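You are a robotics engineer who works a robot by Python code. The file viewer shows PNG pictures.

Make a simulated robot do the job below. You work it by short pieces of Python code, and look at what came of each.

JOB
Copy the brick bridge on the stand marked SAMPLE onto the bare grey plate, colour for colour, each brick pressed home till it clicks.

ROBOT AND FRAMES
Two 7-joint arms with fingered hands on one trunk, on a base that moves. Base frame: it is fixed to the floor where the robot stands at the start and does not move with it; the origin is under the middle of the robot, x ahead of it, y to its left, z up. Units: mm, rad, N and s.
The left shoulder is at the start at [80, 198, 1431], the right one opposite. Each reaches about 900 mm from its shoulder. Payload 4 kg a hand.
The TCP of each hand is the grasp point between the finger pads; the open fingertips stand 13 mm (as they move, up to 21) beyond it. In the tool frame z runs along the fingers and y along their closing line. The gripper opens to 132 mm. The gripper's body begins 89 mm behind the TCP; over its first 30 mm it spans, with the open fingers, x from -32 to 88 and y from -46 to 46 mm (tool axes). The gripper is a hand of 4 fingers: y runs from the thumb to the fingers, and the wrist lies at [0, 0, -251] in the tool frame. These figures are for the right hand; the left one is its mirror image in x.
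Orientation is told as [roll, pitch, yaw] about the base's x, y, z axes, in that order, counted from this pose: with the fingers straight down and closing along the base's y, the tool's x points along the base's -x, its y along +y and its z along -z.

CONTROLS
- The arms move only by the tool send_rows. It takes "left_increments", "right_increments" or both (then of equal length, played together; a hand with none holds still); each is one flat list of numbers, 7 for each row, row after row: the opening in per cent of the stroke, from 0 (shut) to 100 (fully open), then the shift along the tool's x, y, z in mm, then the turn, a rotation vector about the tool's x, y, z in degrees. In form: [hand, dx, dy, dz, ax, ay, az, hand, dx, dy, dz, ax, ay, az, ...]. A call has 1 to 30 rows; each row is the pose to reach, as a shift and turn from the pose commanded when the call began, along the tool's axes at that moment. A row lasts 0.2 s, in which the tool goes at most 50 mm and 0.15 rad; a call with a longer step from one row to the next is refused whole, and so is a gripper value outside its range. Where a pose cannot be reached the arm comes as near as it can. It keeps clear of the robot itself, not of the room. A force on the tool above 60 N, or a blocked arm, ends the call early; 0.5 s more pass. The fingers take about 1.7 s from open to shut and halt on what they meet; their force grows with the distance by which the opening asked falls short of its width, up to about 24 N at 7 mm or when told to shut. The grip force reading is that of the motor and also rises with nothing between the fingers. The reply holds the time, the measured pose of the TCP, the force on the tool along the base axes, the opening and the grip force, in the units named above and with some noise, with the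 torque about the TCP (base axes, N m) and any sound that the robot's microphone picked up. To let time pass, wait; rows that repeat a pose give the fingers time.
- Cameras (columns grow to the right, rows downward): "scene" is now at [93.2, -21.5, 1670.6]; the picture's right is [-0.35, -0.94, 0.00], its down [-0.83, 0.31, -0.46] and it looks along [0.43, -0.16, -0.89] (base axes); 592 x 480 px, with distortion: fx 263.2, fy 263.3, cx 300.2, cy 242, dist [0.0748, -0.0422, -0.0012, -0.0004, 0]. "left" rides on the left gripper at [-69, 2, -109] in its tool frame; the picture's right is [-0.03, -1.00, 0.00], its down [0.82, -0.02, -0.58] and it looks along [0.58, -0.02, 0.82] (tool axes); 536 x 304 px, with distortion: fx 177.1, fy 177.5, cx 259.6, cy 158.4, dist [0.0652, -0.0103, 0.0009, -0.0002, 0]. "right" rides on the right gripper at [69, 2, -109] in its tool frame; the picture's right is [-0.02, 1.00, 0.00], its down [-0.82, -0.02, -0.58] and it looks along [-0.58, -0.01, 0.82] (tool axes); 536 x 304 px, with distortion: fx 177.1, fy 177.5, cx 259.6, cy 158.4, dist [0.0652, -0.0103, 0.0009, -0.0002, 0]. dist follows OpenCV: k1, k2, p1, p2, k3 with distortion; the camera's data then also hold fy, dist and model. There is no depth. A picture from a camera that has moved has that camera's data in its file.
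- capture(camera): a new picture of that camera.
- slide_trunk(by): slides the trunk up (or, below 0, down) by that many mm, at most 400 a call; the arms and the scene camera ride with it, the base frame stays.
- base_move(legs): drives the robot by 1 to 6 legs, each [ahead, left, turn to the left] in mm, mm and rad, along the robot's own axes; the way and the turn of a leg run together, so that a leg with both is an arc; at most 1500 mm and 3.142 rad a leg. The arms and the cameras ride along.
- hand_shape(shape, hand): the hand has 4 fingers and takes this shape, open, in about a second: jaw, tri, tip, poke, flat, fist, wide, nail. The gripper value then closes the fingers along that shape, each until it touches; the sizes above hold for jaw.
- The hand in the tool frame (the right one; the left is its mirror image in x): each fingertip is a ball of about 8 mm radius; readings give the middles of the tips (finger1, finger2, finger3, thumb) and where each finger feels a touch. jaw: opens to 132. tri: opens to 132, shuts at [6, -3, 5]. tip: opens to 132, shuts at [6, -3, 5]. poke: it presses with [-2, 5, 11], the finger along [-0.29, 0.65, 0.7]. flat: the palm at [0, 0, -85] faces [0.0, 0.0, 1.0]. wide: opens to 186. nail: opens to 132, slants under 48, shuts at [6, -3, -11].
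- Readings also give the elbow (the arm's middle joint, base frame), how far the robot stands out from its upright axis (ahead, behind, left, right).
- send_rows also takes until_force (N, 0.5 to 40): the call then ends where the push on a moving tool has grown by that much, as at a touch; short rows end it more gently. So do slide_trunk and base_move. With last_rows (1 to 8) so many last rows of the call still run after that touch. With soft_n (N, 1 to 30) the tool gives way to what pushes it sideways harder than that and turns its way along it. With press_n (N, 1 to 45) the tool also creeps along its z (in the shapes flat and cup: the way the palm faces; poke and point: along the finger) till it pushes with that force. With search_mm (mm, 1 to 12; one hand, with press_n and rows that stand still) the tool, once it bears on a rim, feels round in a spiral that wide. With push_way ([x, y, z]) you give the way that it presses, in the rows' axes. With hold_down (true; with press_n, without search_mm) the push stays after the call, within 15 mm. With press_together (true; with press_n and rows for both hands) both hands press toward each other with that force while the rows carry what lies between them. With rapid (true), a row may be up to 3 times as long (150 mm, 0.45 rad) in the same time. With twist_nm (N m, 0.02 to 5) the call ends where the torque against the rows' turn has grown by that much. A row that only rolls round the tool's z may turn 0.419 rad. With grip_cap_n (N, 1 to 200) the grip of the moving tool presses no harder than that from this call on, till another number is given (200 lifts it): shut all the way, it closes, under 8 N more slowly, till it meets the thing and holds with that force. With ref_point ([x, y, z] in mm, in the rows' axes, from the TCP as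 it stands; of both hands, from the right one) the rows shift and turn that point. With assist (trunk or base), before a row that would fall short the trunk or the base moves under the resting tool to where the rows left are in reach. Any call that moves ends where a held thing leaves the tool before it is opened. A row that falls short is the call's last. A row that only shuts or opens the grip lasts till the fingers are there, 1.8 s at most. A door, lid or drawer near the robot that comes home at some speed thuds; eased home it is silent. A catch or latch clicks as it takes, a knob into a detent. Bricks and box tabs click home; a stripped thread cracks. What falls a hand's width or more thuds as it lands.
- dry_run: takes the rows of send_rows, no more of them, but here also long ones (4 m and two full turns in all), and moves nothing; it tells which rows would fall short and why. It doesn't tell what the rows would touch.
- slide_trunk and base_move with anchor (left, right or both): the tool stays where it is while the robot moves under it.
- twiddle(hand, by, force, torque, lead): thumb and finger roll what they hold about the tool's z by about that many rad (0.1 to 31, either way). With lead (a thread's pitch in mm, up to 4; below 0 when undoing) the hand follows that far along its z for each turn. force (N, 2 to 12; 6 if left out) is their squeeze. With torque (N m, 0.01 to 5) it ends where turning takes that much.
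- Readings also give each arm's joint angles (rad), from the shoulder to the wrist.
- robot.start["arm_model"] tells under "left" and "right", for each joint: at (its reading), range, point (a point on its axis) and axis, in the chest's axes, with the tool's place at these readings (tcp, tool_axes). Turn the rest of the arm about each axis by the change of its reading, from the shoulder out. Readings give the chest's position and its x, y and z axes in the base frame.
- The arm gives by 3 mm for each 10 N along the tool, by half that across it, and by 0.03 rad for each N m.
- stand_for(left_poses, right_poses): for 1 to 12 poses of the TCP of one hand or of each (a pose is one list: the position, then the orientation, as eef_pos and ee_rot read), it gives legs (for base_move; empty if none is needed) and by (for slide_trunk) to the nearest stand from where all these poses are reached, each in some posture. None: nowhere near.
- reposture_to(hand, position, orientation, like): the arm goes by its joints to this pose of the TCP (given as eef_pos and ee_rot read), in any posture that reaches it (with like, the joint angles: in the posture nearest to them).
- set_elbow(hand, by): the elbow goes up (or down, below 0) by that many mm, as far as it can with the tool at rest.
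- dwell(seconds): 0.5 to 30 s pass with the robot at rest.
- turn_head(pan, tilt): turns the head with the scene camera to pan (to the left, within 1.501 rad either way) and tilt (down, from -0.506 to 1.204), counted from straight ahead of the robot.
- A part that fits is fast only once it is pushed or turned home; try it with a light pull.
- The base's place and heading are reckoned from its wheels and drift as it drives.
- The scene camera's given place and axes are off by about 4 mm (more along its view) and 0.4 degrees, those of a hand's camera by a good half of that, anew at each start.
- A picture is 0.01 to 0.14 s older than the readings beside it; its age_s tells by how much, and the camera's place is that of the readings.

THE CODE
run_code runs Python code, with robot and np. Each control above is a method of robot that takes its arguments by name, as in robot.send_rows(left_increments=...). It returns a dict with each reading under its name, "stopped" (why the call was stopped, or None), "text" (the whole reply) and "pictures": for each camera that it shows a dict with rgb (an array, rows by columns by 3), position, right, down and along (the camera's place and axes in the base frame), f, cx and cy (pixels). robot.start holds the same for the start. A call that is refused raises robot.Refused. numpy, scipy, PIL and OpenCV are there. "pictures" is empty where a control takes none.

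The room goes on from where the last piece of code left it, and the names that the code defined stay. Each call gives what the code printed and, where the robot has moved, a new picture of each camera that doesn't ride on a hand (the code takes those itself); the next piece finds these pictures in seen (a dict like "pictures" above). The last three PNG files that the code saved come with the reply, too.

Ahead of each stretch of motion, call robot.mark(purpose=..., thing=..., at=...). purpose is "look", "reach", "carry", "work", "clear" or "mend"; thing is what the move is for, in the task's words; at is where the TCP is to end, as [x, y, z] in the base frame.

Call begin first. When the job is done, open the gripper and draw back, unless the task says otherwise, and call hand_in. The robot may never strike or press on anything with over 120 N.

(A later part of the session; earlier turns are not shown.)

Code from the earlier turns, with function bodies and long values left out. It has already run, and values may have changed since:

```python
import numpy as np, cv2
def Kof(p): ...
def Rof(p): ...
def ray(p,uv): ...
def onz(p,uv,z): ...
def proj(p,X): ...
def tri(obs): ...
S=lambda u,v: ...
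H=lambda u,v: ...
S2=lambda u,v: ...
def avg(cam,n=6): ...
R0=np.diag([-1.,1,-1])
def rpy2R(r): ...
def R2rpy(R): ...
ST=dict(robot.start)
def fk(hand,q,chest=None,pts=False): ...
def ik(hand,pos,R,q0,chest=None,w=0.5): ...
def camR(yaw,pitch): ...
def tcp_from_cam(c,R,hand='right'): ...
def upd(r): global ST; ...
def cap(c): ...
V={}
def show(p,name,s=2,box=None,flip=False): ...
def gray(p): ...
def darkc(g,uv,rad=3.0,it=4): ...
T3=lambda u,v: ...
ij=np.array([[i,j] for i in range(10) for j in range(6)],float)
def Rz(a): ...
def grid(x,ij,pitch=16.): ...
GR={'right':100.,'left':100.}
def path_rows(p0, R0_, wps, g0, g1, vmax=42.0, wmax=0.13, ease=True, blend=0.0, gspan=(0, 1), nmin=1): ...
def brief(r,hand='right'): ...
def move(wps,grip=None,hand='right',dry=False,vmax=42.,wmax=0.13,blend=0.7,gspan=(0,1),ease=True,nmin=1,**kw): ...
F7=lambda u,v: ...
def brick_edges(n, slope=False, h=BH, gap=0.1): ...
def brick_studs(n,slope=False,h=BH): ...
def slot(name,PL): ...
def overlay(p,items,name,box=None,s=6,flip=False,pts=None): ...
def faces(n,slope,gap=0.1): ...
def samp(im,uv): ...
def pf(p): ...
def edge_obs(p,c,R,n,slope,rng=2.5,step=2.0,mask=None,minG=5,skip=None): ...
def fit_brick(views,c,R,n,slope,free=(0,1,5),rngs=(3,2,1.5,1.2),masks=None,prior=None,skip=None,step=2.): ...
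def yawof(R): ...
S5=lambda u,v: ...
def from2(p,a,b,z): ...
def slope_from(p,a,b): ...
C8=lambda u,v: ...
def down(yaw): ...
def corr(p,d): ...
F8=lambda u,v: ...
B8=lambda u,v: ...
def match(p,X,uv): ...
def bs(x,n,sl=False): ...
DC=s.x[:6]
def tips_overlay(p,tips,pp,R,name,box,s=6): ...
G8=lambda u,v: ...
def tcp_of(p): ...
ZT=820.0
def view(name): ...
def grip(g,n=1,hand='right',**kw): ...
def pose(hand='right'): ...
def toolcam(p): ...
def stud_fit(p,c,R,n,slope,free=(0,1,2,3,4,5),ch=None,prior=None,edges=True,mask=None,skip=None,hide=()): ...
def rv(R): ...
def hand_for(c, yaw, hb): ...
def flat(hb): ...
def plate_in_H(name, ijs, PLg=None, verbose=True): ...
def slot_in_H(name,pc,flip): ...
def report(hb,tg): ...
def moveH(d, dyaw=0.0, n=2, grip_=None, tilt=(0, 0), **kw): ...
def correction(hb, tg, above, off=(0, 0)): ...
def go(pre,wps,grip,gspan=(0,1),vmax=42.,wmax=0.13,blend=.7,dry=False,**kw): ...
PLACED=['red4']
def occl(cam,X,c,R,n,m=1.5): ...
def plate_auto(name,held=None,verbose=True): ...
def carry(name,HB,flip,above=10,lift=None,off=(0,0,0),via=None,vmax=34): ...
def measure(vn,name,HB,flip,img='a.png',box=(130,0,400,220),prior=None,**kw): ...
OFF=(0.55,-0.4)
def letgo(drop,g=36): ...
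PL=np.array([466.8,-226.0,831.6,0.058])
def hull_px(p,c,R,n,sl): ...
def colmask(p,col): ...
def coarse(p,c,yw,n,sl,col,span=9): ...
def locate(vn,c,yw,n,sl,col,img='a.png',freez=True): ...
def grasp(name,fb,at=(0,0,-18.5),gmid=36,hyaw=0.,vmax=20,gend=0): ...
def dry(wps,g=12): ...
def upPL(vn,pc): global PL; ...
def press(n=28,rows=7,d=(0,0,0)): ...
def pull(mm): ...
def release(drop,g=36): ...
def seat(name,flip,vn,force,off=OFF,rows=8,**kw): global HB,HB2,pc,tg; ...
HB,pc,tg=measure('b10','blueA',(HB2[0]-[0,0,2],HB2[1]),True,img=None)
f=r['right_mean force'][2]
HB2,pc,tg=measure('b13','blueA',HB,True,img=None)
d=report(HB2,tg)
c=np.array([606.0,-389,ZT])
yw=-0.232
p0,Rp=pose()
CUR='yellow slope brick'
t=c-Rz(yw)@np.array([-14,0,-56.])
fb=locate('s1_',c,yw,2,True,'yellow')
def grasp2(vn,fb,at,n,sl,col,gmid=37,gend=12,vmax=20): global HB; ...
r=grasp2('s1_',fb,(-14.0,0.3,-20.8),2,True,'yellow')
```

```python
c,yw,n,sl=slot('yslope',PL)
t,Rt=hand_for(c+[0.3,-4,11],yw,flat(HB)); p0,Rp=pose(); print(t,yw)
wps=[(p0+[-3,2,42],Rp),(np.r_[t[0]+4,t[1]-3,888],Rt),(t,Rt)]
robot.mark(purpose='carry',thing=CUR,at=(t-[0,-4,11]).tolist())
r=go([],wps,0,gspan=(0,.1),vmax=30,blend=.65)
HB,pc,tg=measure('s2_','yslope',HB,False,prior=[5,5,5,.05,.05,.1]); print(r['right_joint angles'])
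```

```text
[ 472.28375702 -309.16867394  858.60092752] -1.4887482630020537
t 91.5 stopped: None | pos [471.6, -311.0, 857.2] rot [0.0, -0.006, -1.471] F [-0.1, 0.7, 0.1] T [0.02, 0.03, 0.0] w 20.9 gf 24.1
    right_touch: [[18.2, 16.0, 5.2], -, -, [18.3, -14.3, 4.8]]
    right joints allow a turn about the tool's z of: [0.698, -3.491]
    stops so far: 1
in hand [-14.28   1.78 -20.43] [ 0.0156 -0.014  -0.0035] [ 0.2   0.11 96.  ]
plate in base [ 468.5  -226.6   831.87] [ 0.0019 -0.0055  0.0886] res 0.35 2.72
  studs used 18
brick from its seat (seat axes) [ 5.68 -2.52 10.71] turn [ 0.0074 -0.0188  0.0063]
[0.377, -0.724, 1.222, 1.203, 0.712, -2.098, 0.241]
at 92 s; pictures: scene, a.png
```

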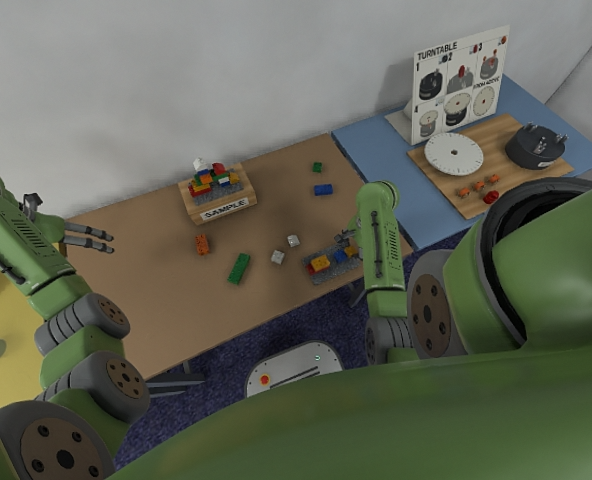

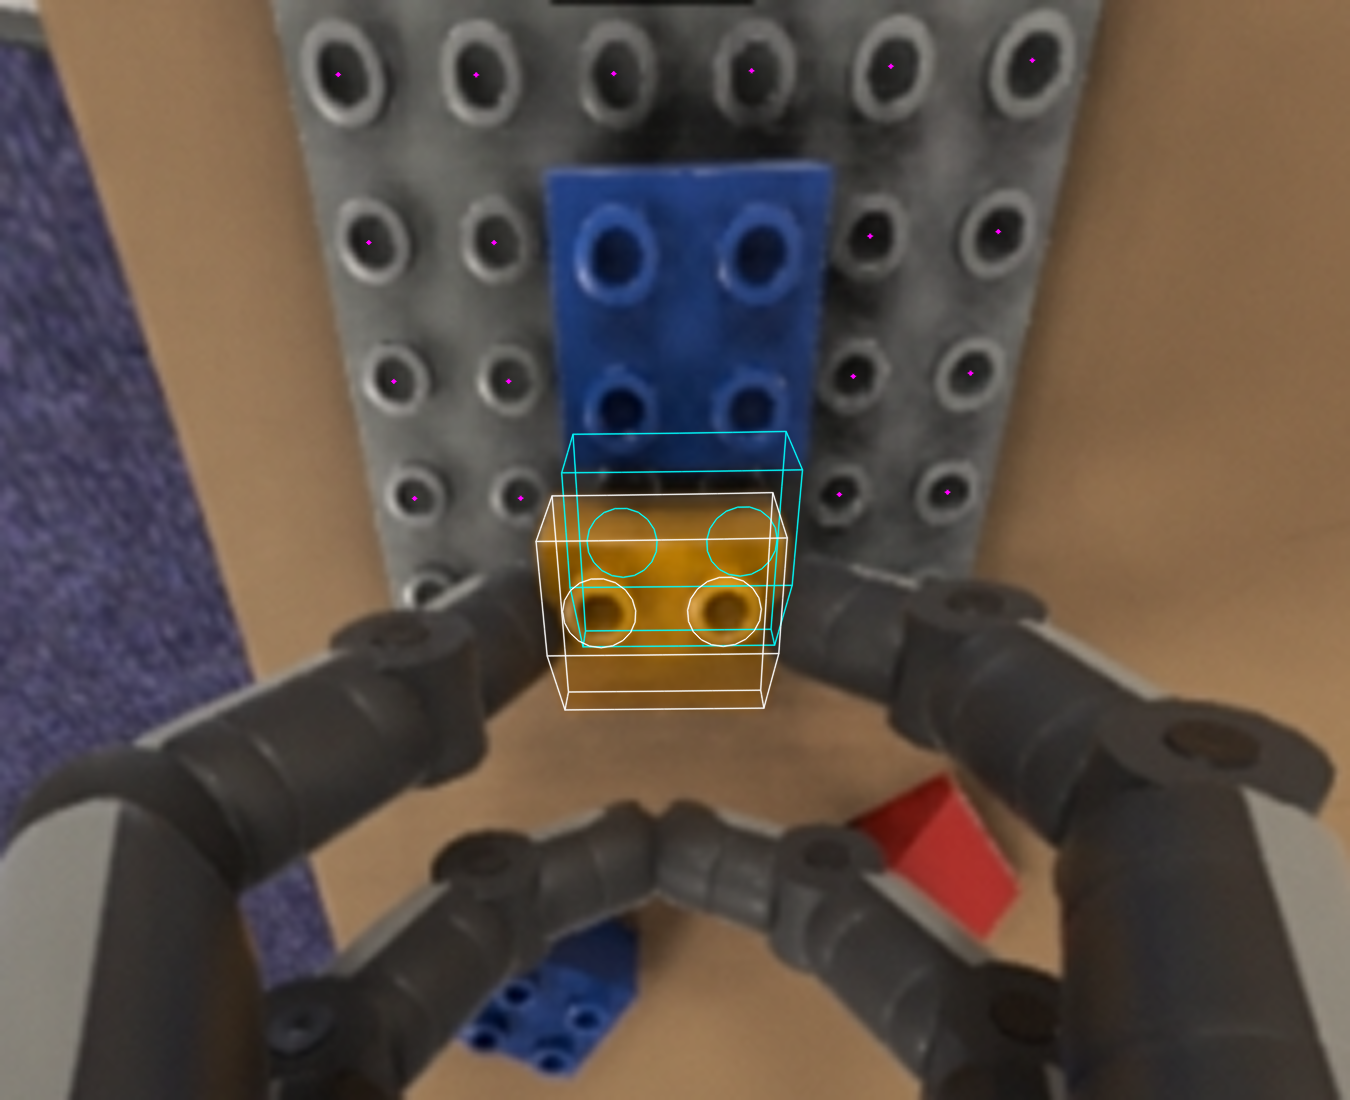

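```python
def ref_fit(vn,name,pc,flip,**kw):
    h=toolcam(V[vn]); s_=slot_in_H(name,pc,flip); n,sl=slot(name,PL)[2:]
    b=stud_fit(h,s_[0],s_[1],n,sl,free=(0,1,2,5),**kw); top=np.array([0,0,19.])
    print(name,'seen from its seat (hand axes)',np.round(b[0]+b[1]@top-s_[0]-s_[1]@top,2),round(yawof(b[1]@s_[1].T),4),b[2]); return b
bA=ref_fit('s2_','blueA',pc,False,skip=lambda X:X[:,2]<18)
h=toolcam(V['s2_'])
overlay(h,[(bA[0],bA[1],2,False),(*slot_in_H('blueA',pc,False),2,False,(255,255,255))],'a.png',(200,0,330,150),8,pts=grid(np.zeros(4),ij)@pc[1].T+pc[0])
pc2=plate_in_H('s2_',[(i,j) for i in (5,6,7,8) for j in (0,1,4,5)]+[(9,0)][:0]); print(pc[0],pc2[0],rv(pc[1]),rv(pc2[1]))
bA=ref_fit('s2_','blueA',pc2,False,skip=lambda X:X[:,2]<18)
```

```text
blueA seen from its seat (hand axes) [0.01 0.38 0.2 ] 0.0039 [ 0.28  0.19 50.  ]
plate in base [ 468.56 -226.58  831.9 ] [ 0.0017 -0.0026  0.0879] res 0.22 1.27
[-83.95826383   5.02312575 -26.27631526] [-83.97035459   5.08141259 -26.2428077 ] [ 0.0103 -0.0027  1.5612] [ 8.0000e-03 -5.0000e-04  1.5605e+00]
blueA seen from its seat (hand axes) [0.02 0.31 0.15] 0.0042 [ 0.28  0.2  50.  ]
at 92 s; pictures: a.png
```

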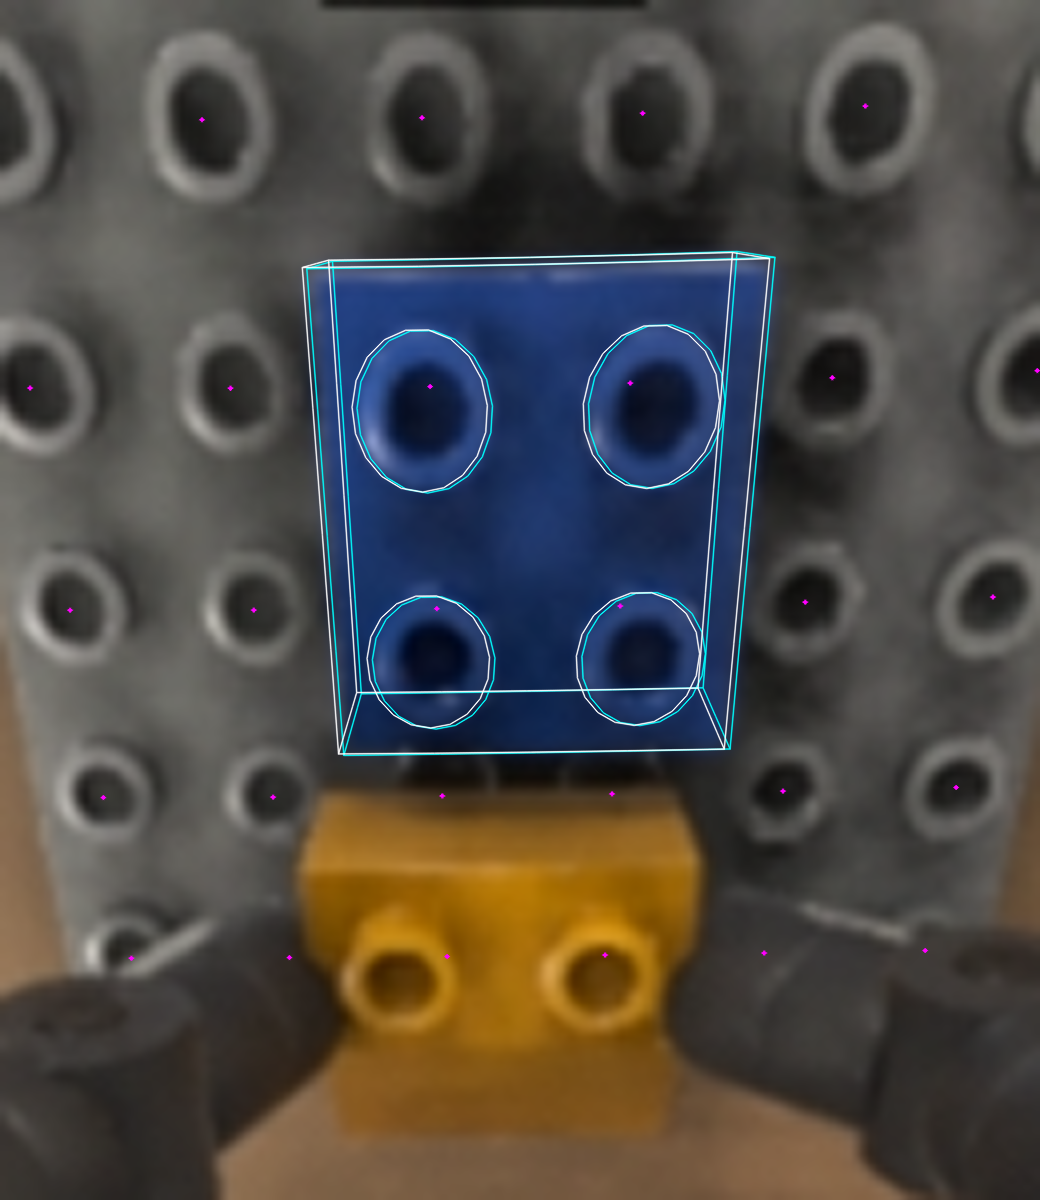

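```python
def seat(name,flip,vn,force,off=OFF,rows=8,above=5.2,**kw):
    global HB,pc,tg,HB2
    d,dy=correction(HB,tg,above,off); print('step',np.round(d,2),round(dy,4))
    r=moveH(d,dy,n=3 if np.linalg.norm(d)>7 else 2)
    HB,pc,tg=measure(vn+'a',name,HB,flip,**kw)
    d,dy=correction(HB,tg,above,off); print('left',np.round(d,2),round(dy,4))
    if np.hypot(*d[:2])<0.9 and abs(dy)<.025 and r['stopped'] is None:
        r=press(force,rows,d*.8); print(r['right_fingertips'])
        HB2,pc,tg=measure(vn+'b',name,HB,flip,**kw)
    return r
PL=np.array([468.0,-226.8,831.6,0.086]); PR=[5,5,5,.05,.05,.1]
r=seat('yslope',False,'s3',24,(0.35,0.35),rows=9,prior=PR)
```

```text
step [-5.07  2.98 -5.46] -0.0061
t 92.4 stopped: None | pos [472.8, -305.3, 853.5] rot [-0.005, -0.008, -1.48] F [-0.3, -0.5, 0.1] T [-0.01, 0.01, -0.01] w 20.9 gf 24.0
    right_touch: [[17.1, 15.7, 4.2], -, -, [18.1, -14.9, 5.8]]
    right joints allow a turn about the tool's z of: [0.698, -3.491]
    stops so far: 1
in hand [-14.14   1.69 -20.41] [ 0.014  -0.0222 -0.0044] [ 0.17  0.12 86.  ]
plate in base [ 468.14 -227.29  832.41] [ 0.0086 -0.0031  0.0898] res 0.28 1.94
  studs used 17
brick from its seat (seat axes) [ 0.28 -0.23  5.49] turn [ 0.0051 -0.0354 -0.0039]
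left [ 0.57  0.72 -0.28] 0.0042
at 92 s; pictures: scene, a.png
```

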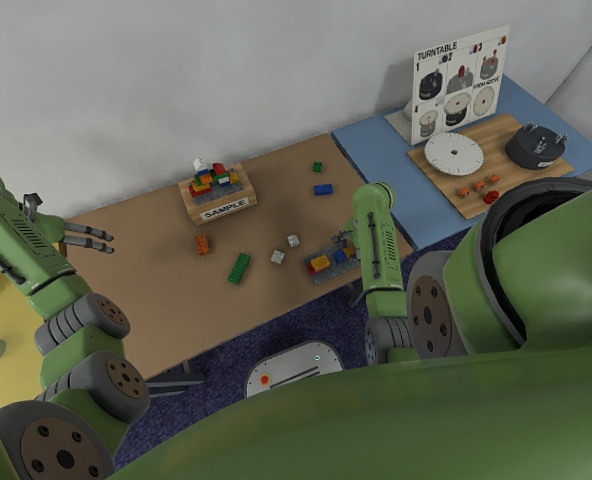

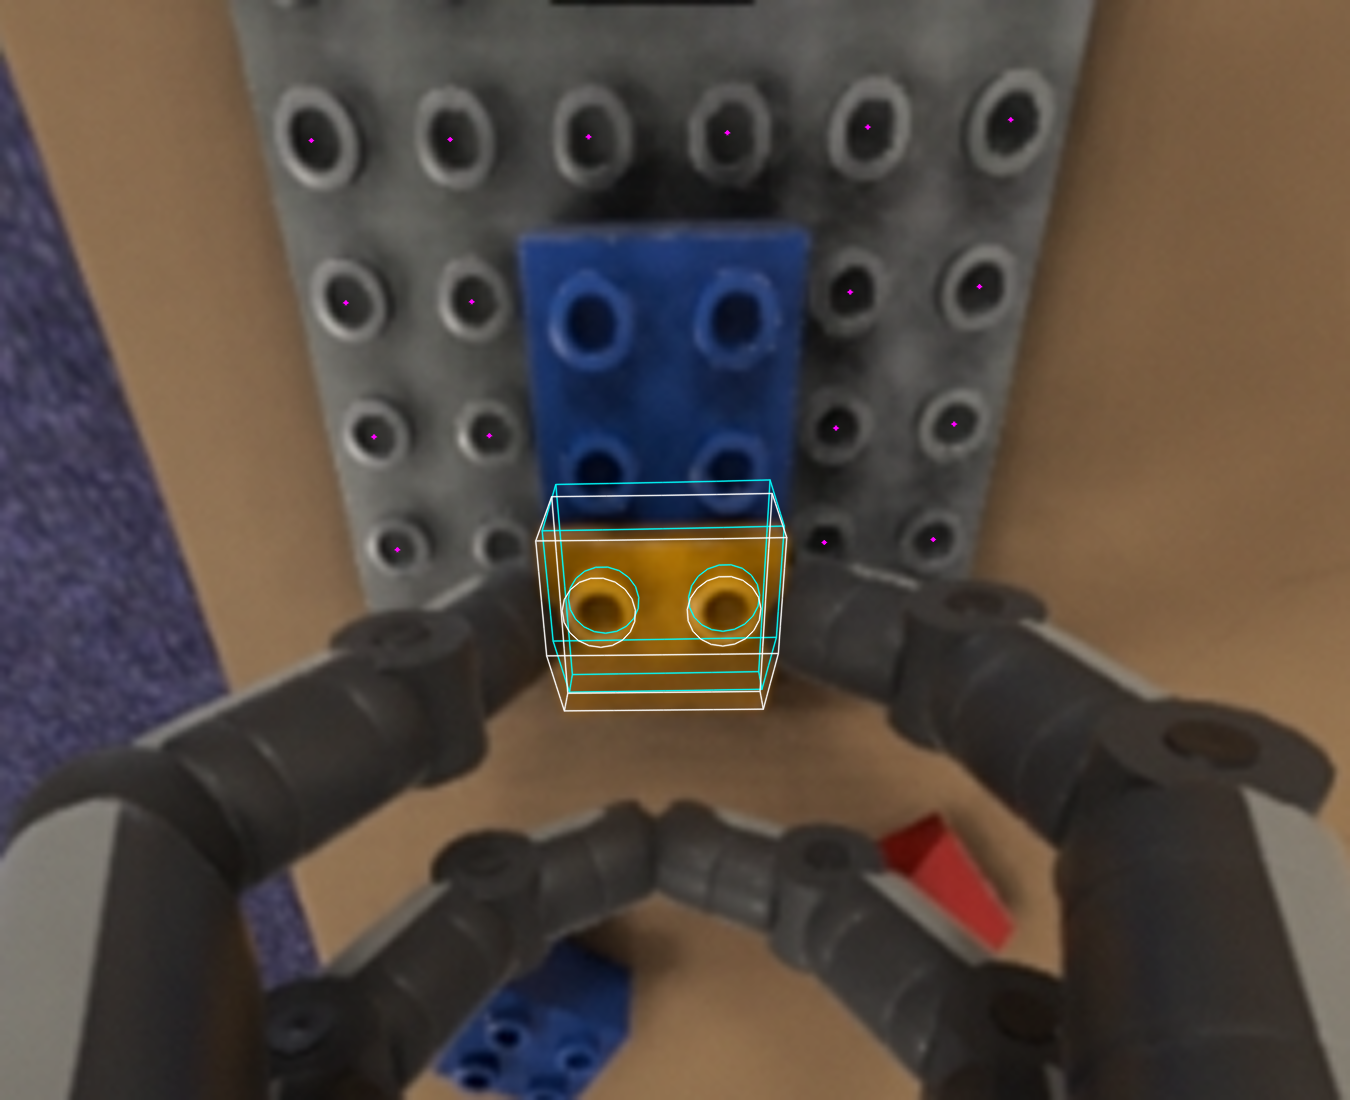

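```python
r=press(24,10,(0.2,0.6,0)); print(r['right_fingertips'])
HB2,pc,tg=measure('s4','yslope',HB,False,prior=PR)
```

```text
t 94.6 stopped: None | pos [476.5, -303.9, 844.4] rot [-0.001, 0.002, -1.476] F [-2.5, 0.6, 20.7] T [0.37, 0.15, 0.05] w 22.5 gf 23.6
    right_mean force: [-4.01, 0.82, 19.53]
    right_touch: [[17.7, 15.1, 3.7], -, -, [19.9, -16.0, 4.2]]
    right joints allow a turn about the tool's z of: [1.222, -3.316]
    heard: click
    stops so far: 1
[[17.7, 19.6, 4.0], [-18.0, 4.1, 0.1], [-18.4, -5.7, -0.2], [18.8, -21.0, 5.3]]
in hand [-13.97   0.39 -17.74] [ 0.0117 -0.0273 -0.0029] [ 0.31  0.13 77.  ]
plate in base [ 467.31 -227.62  831.83] [0.0041 0.0002 0.0913] res 0.35 2.5
  studs used 17
brick from its seat (seat axes) [ 0.93  0.29 -0.27] turn [ 0.0108 -0.0281  0.0002]
at 95 s; pictures: scene, a.png
```

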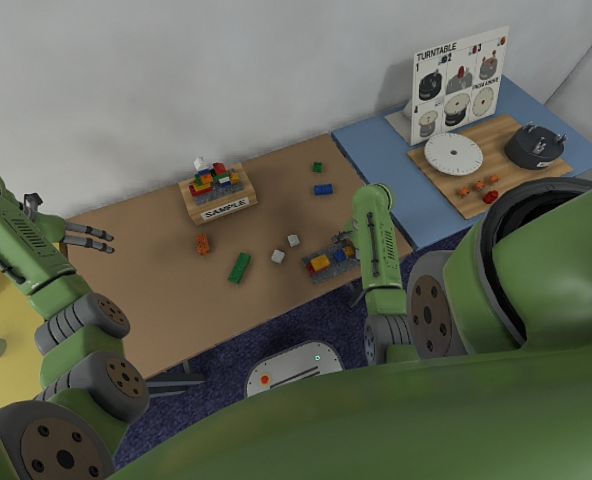

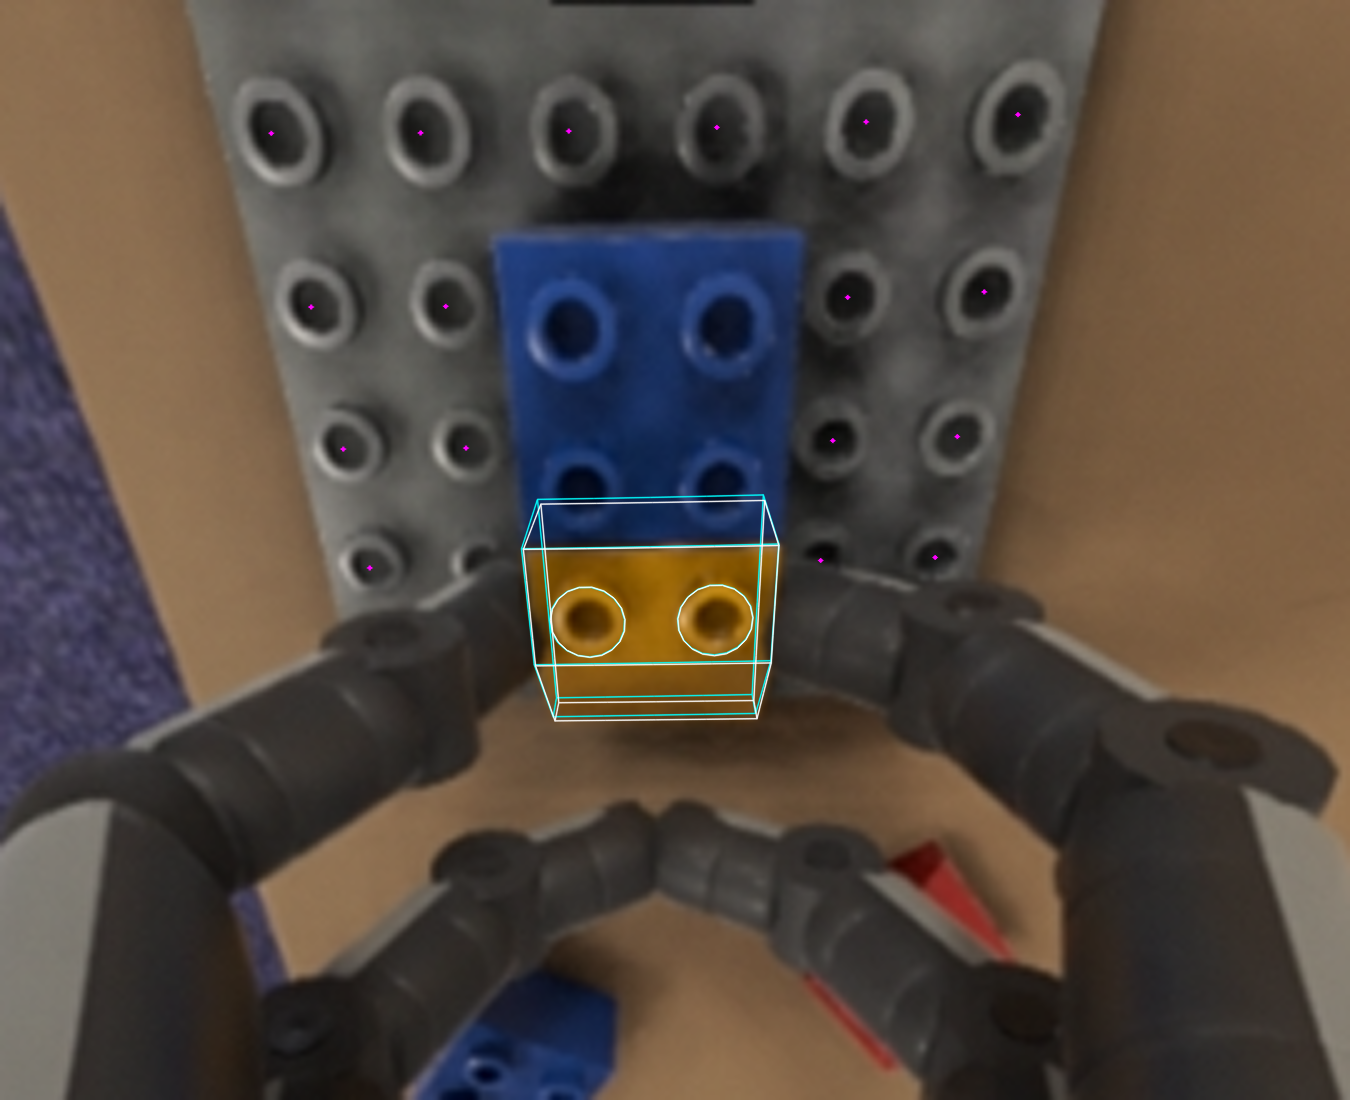

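```python
r=pull(13.2)
HB2,pc,tg=measure('s5','yslope',HB,False,prior=PR,img=None)
```

```text
t 95.6 stopped: None | pos [474.9, -304.1, 846.2] rot [-0.004, 0.0, -1.478] F [0.3, 0.1, -0.4] T [0.02, -0.03, 0.01] w 21.9 gf 24.1
    right_mean force: [-0.2, -0.14, -0.23]
    right_touch: [[18.9, 14.7, 3.5], -, -, [18.8, -15.4, 5.7]]
    right joints allow a turn about the tool's z of: [0.698, -3.316]
    stops so far: 1
in hand [-13.84   0.71 -19.45] [ 0.0217 -0.0343 -0.0039] [ 0.25  0.11 77.  ]
plate in base [ 467.5  -226.48  832.45] [0.0008 0.0011 0.0887] res 0.36 2.57
  studs used 17
brick from its seat (seat axes) [ 1.    0.32 -0.54] turn [ 0.0174 -0.0333 -0.0001]
at 96 s; pictures: scene
```

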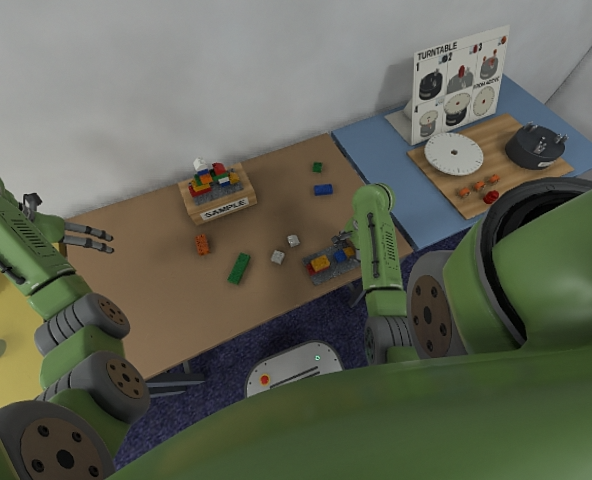

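```python
upPL('s5',pc); letgo(0.5,37); PLACED.append('yslope')
c=np.array([540.0,-73.6,ZT]); yw=2.392-np.pi; p0,Rp=pose()
CUR='white 2x2 brick'; t=c-Rz(yw)@np.array([-18,0,-56.]); robot.mark(purpose='reach',thing=CUR,at=(t-[0,0,36]).tolist())
r=go([],[(p0+[4,0,52],Rp),(t+[-12,-30,22],down(yw-.1)),(t,down(yw))],42,vmax=38)
view('w1'); fb=locate('w1',c,yw,2,False,'white',img='b.png'); print(tcp_of(V['w1'])[0])
if fb[2][0]<.6 and abs(fb[0][2]-ZT)<3: r=grasp2('w1',fb,(-17.6,0.6,-19.8),2,False,'white',gend=0)
```

```text
PL [ 4.67821e+02 -2.26012e+02  8.31600e+02  8.90000e-02] z seen 832.09
t 97.0 stopped: None | pos [475.1, -304.2, 846.2] rot [-0.004, -0.002, -1.478] F [-0.3, 0.0, 0.0] T [0.0, 0.01, 0.0] w 49.8 gf 0.0
    right joints allow a turn about the tool's z of: [0.698, -3.316]
    stops so far: 1
t 98.0 stopped: stopped in row 3 (right hand): the arm was blocked (arm near the robot's body); the commanded pose is now the measured one | pos [478.1, -302.1, 873.5] rot [-0.003, -0.002, -1.478] F [0.1, 0.8, 0.2] T [0.0, 0.01, -0.02] w 51.4 gf 0.1
    right joints allow a turn about the tool's z of: [0.0, -3.491]
    stops so far: 2
    stopped in row 3 (right hand): the arm was blocked (arm near the robot's body); the commanded pose is now the measured one
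Traceback (most recent call last):
  File "code48", line 6, in <module>
    view('w1'); fb=locate('w1',c,yw,2,False,'white',img='b.png'); print(tcp_of(V['w1'])[0])
                   ~~~~~~^^^^^^^^^^^^^^^^^^^^^^^^^^^^^^^^^^^^^^^
  File "code30", line 22, in locate
    fb=stud_fit(p,c,yw,n,sl,free=(0,1,5)); print('z fixed',np.round(fb[0],2),round(yawof(fb[1]),3),fb[2])
  File "code16", line 18, in stud_fit
    uv=np.array([darkc(g,u,3.6*p['f']/d) for u,d in zip(u0,dist)])
                 ~~~~~^^^^^^^^^^^^^^^^^^
  File "code7", line 8, in darkc
    ys,xs=np.mgrid[max(y0-n,0):min(y0+n+1,g.shape[0]),max(x0-n,0):min(x0+n+1,g.shape[1])]
          ~~~~~~~~^^^^^^^^^^^^^^^^^^^^^^^^^^^^^^^^^^^^^^^^^^^^^^^^^^^^^^^^^^^^^^^^^^^^^^^
ValueError: negative dimensions are not allowed
at 98 s; pictures: scene
```

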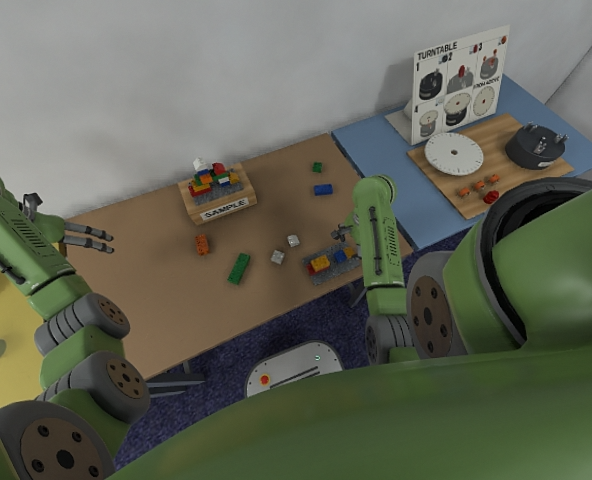

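```python
print(r['right_joint angles'],r['right_elbow'],r['chest position'],r['trunk travel left (down, up)'])
q=np.array(ST['right_joint angles']); print(np.round(fk('right',q,pts=True)))
p0,Rp=pose()
print(dry([(p0+[0,0,20],Rp),(p0+[0,0,60],Rp)],40))
print(dry([(p0+[40,0,10],Rp),(p0+[60,100,20],down(-1.1)),(t,down(yw))],40))
print(robot.capture(camera='scene')['text'])
show(seen['scene'],'a.png',3,(250,150,592,480))
```

```text
[0.344, -0.744, 1.283, 1.19, 0.742, -2.145, 0.307] [187.1, -198.5, 1114.9] [106.5, -0.0, 1364.2] [-773.0, 67.0]
[[ 184. -198. 1464.]
 [ 184. -198. 1364.]
 [  77. -160. 1241.]
 [ 187. -199. 1115.]
 [ 283. -234. 1095.]
 [ 476. -302. 1127.]
 [ 476. -303. 1057.]]
every row is in reach
every row is in reach
taken
at 98 s; pictures: scene, a.png
```

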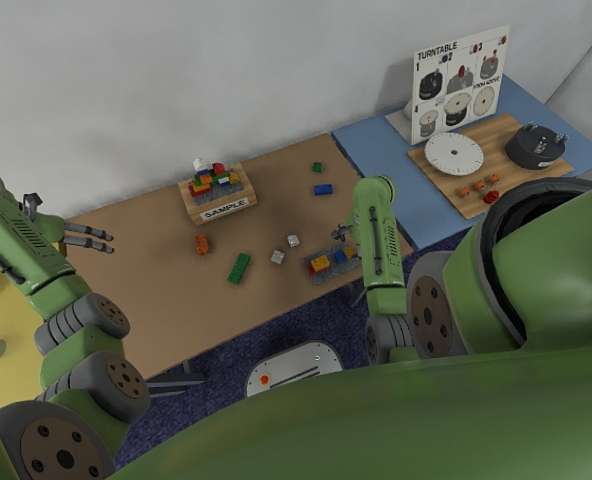

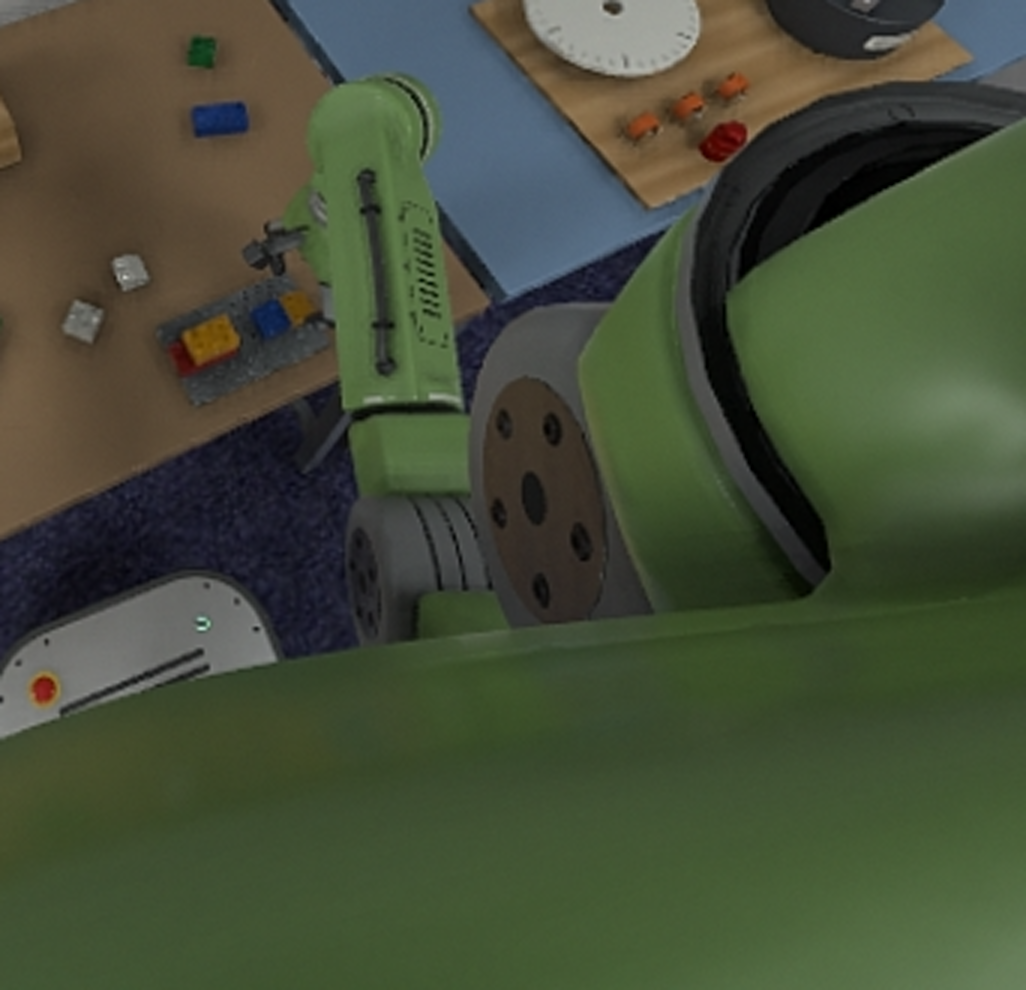

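```python
robot.mark(purpose='mend',thing='room for the arm on its way to the white 2x2 brick',at=pose()[0].tolist())
r=upd(robot.set_elbow(hand='right',by=-55)); brief(r); print(r['right_joint angles'],r['right_elbow'])
p0,Rp=pose(); robot.mark(purpose='reach',thing=CUR,at=(t-[0,0,36]).tolist())
r=go([],[(p0+[30,25,20],down(-1.38)),(t+[-8,-30,16],down(yw-.1)),(t,down(yw))],42,vmax=38); print(r['right_joint angles'],r['right_elbow'])
if r['stopped'] is None:
    view('w1'); fb=locate('w1',c,yw,2,False,'white',img='b.png'); print(tcp_of(V['w1'])[0])
    if fb[2][0]<.6 and abs(fb[0][2]-ZT)<3: r=grasp2('w1',fb,(-17.6,0.6,-19.8),2,False,'white',gend=0)
```

```text
t 99.0 stopped: None | pos [477.6, -302.0, 873.0] rot [-0.003, -0.002, -1.478] F [0.7, -0.7, -0.7] T [-0.02, 0.0, 0.0] w 51.4 gf 0.1
    stops so far: 2
[0.344, -0.703, 1.206, 1.264, 0.778, -2.206, 0.344] [189.0, -199.3, 1100.6]
t 101.1 stopped: None | pos [553.0, -86.3, 876.1] rot [0.0, -0.003, -0.753] F [-0.1, -0.6, -0.4] T [0.0, -0.01, 0.04] w 55.2 gf 0.0
    right joints allow a turn about the tool's z of: [2.793, -3.491]
    stops so far: 2
[-0.291, -0.4, 1.154, 1.004, 0.763, -2.183, 0.239] [257.3, -175.0, 1108.7]
z fixed [540.37 -73.89 820.  ] -0.744 [ 0.27  0.2  89.  ]
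z free  [540.54 -74.02 819.22] -0.744 [ 0.23  0.1  89.  ]
[552.48840696 -87.38826858 875.17690051]
t 102.3 stopped: None | pos [553.2, -84.5, 838.4] rot [-0.003, -0.002, -0.743] F [0.2, -0.5, -0.6] T [-0.01, -0.02, -0.02] w 47.4 gf 0.1
    right joints allow a turn about the tool's z of: [2.967, -3.316]
    stops so far: 2
before shutting [-16.97  -0.29 -18.19] [0.    0.    0.004] [ 0.3  0.1 87. ]
t 103.8 stopped: None | pos [554.1, -85.5, 839.8] rot [-0.003, -0.004, -0.743] F [-0.7, 0.3, 0.8] T [0.0, 0.01, -0.01] w 22.6 gf 0.2
    right_touch: [[17.7, 18.3, 5.1], -, -, [19.8, -13.5, 6.0]]
    right joints allow a turn about the tool's z of: [2.967, -3.316]
    stops so far: 2
   tips [[18.0, 25.0, 5.6], [-17.9, 14.6, 5.2], [-18.2, -15.0, 5.3], [18.1, -21.3, 5.5]]
in hand [-17.63   3.07 -19.88] [ 0.0112 -0.0225 -0.    ] [ 0.19  0.1  94.  ]
at 104 s; pictures: scene, b.png, a.png
```

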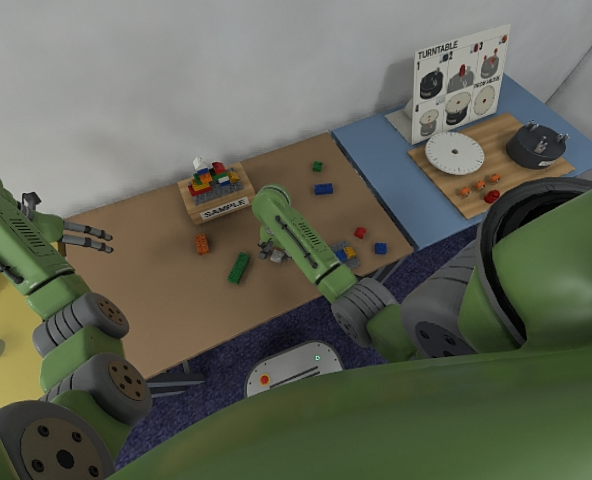

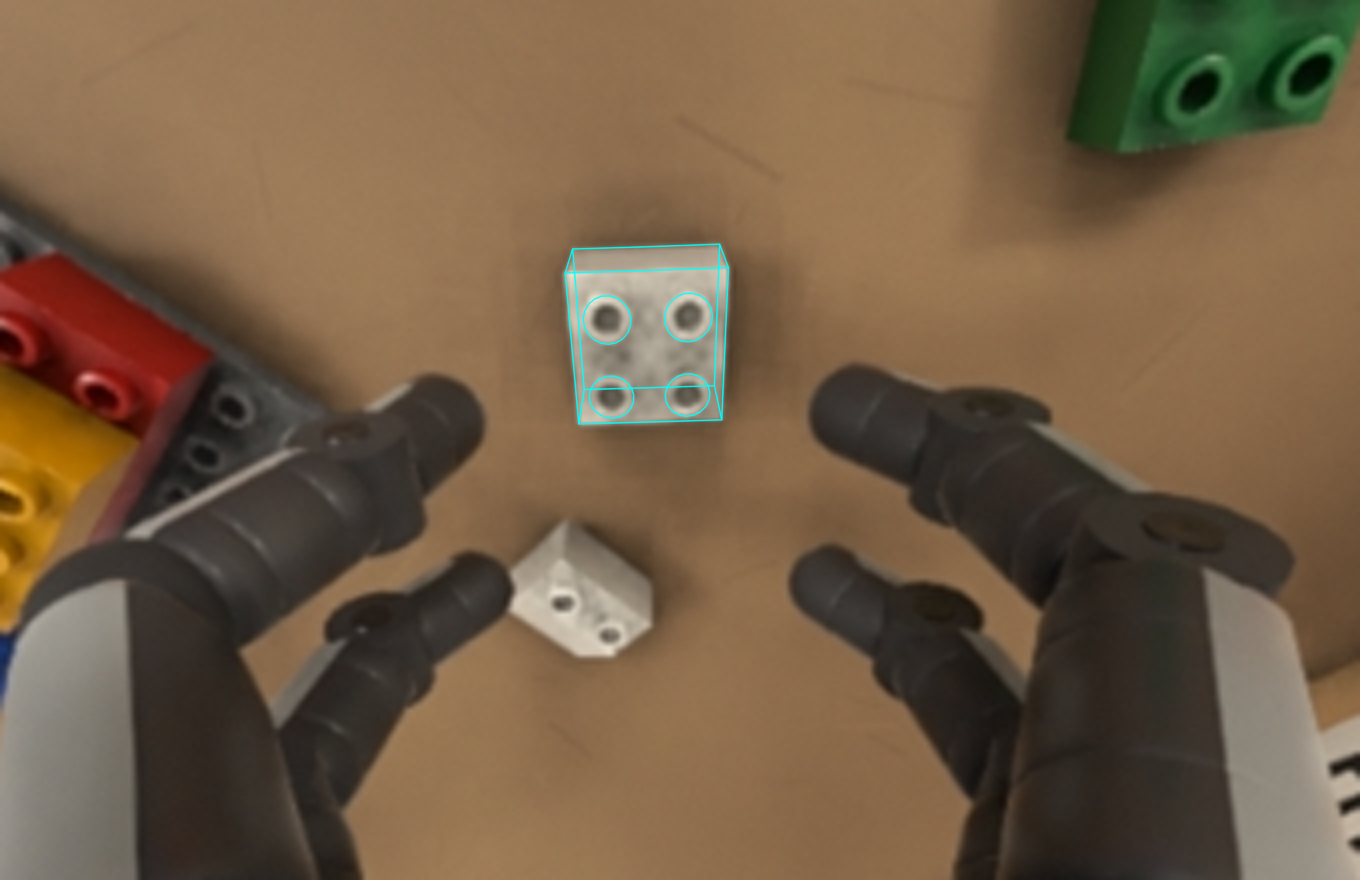

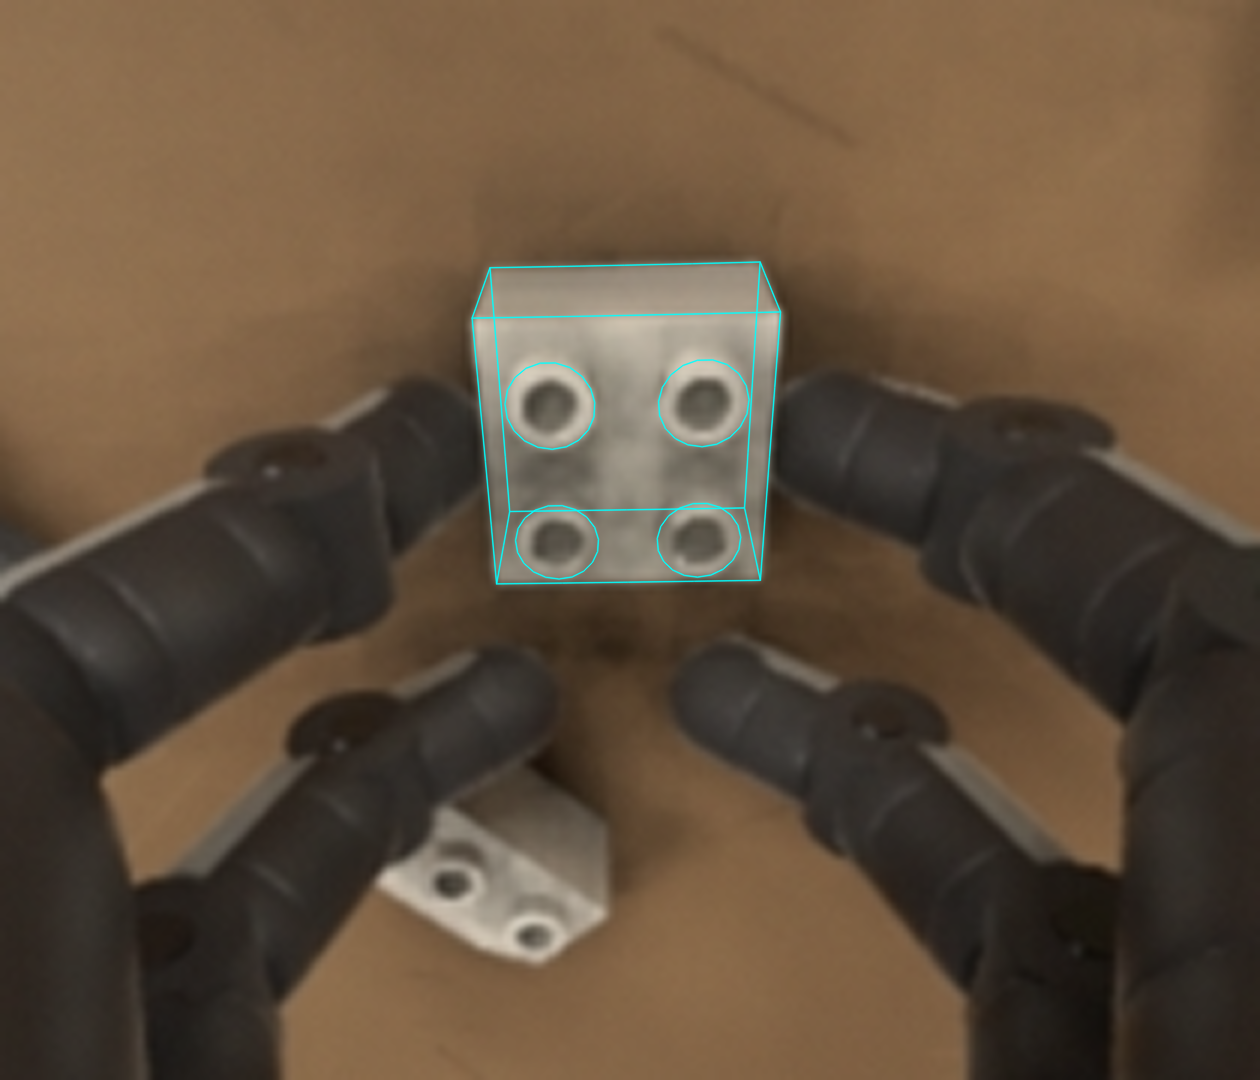

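```python
r=grip(0,2)
view('w2'); h=toolcam(V['w2']); HB=stud_fit(h,HB[0],HB[1],2,False,prior=PR); print('in hand',np.round(HB[0],2),rv(HB[1]),HB[2])
overlay(h,[(HB[0],HB[1],2,False)],'a.png',(160,50,370,230),5)
```

```text
t 104.7 stopped: None | pos [554.1, -85.5, 839.7] rot [-0.003, -0.004, -0.743] F [0.3, 0.7, -0.4] T [-0.02, 0.0, -0.03] w 16.7 gf 24.3
    right_mean force: [-0.27, -0.05, 0.34]
    right_touch: [[18.0, 18.1, 5.1], -, -, [18.6, -12.6, 5.9]]
    right joints allow a turn about the tool's z of: [2.967, -3.316]
    stops so far: 2
   tips [[17.9, 23.3, 4.3], [-18.3, 4.8, 4.0], [-17.4, -5.5, 4.4], [18.8, -17.8, 5.0]]
in hand [-17.58   3.21 -18.94] [-0.0042 -0.025  -0.0004] [ 0.11  0.1  89.  ]
at 105 s; pictures: scene, a.png
```

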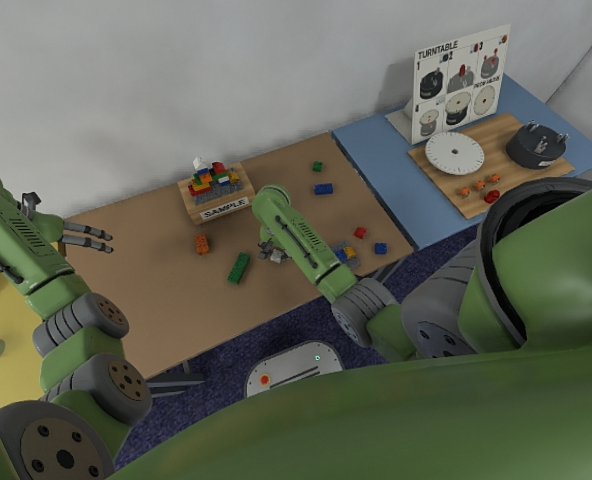

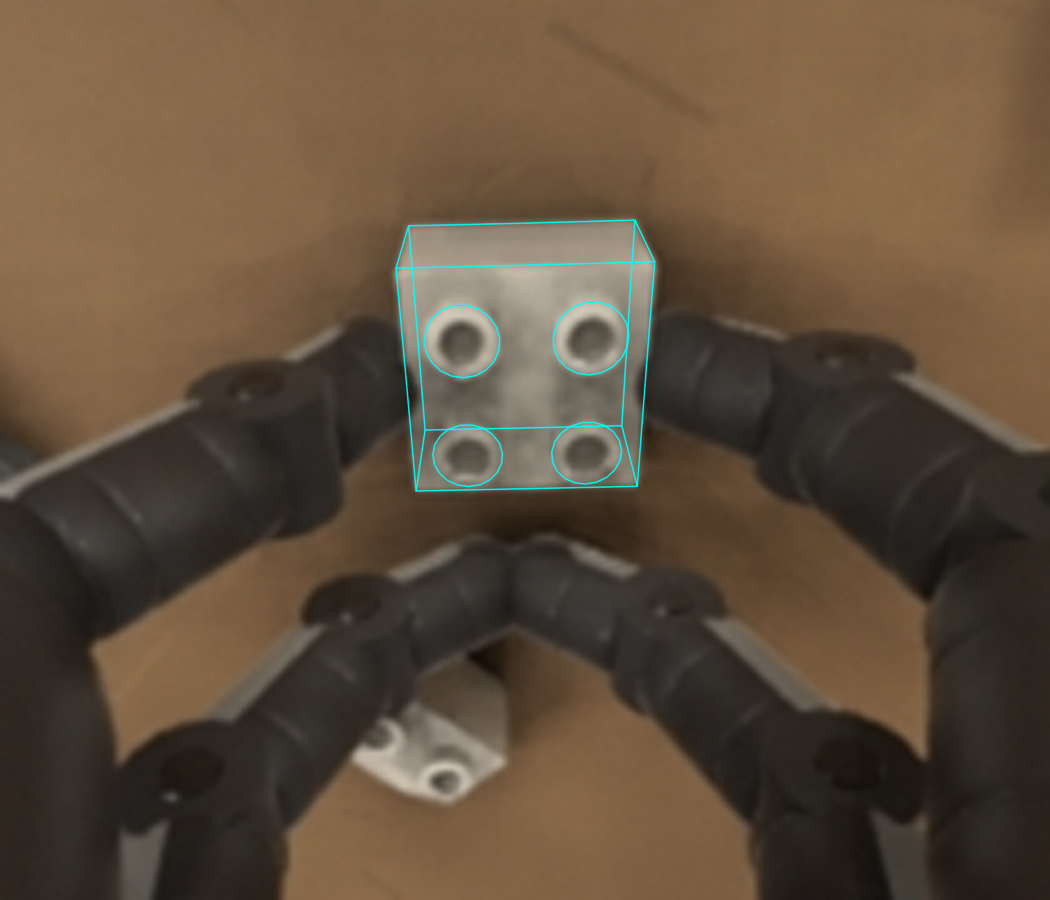

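```python
ch0=np.array(ST['chest position']); 
def j_after(pos,yaw,base=(130,70,-0.28),dz=0):
    Rb=Rz(base[2]); rel=Rb.T@(np.array(pos,float)-[base[0],base[1],0])+[ch0[0],ch0[1],0]
    qq,e=ik('right',rel,down(yaw-base[2]),np.array([0,-.5,1.0,1.3,.8,-2.2,-.9-yaw]),ch0+[0,0,dz]); return np.round(qq,2),round(e,1)
for pos,yaw in [((469,-276,865),-1.48),((546,52,838),-.68),((668,142,838),0),((466,-210,903),.09),((539,-346,840),.72),((470,-397,840),-.45),((466,-195,965),1.66),((468,-226,884),-1.48)]: print(pos,j_after(pos,yaw))
c,yw,n,sl=slot('white',PL); t,Rt=hand_for(c+[0,0,11],yw,flat(HB))
robot.mark(purpose='carry',thing=CUR,at=(t-[0,0,11]).tolist())
p0,Rp=pose(); r=go([],[(p0+[0,0,58],Rp)],0,vmax=34)
r=upd(robot.base_move(legs=[[13,71,-0.286]])); brief(r); print(r['robot x, y, heading'],r['chest position'],r['left_eef_pos'],r['right_joint angles'])
view('w3'); overlay(corr(V['w3'],DC),[slot(b,PL) for b in PLACED],'a.png',None,3,pts=grid(PL,ij))
```

```text
(469, -276, 865) (array([ 0.12, -0.45,  0.97,  1.29,  0.82, -2.27,  0.33]), np.float64(0.0))
(546, 52, 838) (array([-0.73, -0.05,  0.81,  0.9 ,  0.69, -2.05,  0.26]), np.float64(0.0))
(668, 142, 838) (array([-0.78,  1.14, -0.21,  0.33,  0.43, -1.49, -0.64]), np.float64(1.9))
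(466, -210, 903) (array([-0.07, -0.61,  1.16,  1.33,  0.91, -2.4 , -0.96]), np.float64(0.0))
(539, -346, 840) (array([ 0.2 , -0.03,  0.74,  0.99,  0.72, -2.1 , -2.06]), np.float64(0.0))
(470, -397, 840) (array([ 0.39, -0.15,  0.78,  1.1 ,  0.74, -2.15, -1.05]), np.float64(0.0))
(466, -195, 965) (array([-0.11, -0.74,  1.47,  1.23,  1.04, -2.56, -2.36]), np.float64(0.0))
(468, -226, 884) (array([-0.02, -0.55,  1.07,  1.33,  0.86, -2.33,  0.52]), np.float64(0.0))
t 105.8 stopped: None | pos [552.4, -85.3, 897.9] rot [-0.002, 0.001, -0.743] F [-0.6, -0.5, 0.2] T [-0.01, -0.01, 0.01] w 17.2 gf 23.8
    right_touch: [[18.2, 17.6, 4.3], -, -, [18.9, -13.3, 4.1]]
    right joints allow a turn about the tool's z of: [2.793, -3.665]
    stops so far: 2
t 107.7 stopped: None | pos [533.8, -137.8, 898.3] rot [-0.004, 0.001, -1.029] F [-0.1, -0.5, 1.2] T [0.02, 0.01, 0.01] w 17.2 gf 24.1
    right_touch: [[18.0, 17.7, 5.7], -, -, [19.3, -12.4, 3.1]]
    stops so far: 2
[127.6, 70.5, -0.286] [130.4, 71.1, 1358.0] [768.9, 299.9, 985.2] [-0.293, -0.407, 1.208, 1.011, 0.827, -2.279, 0.293]
at 108 s; pictures: scene, a.png
```

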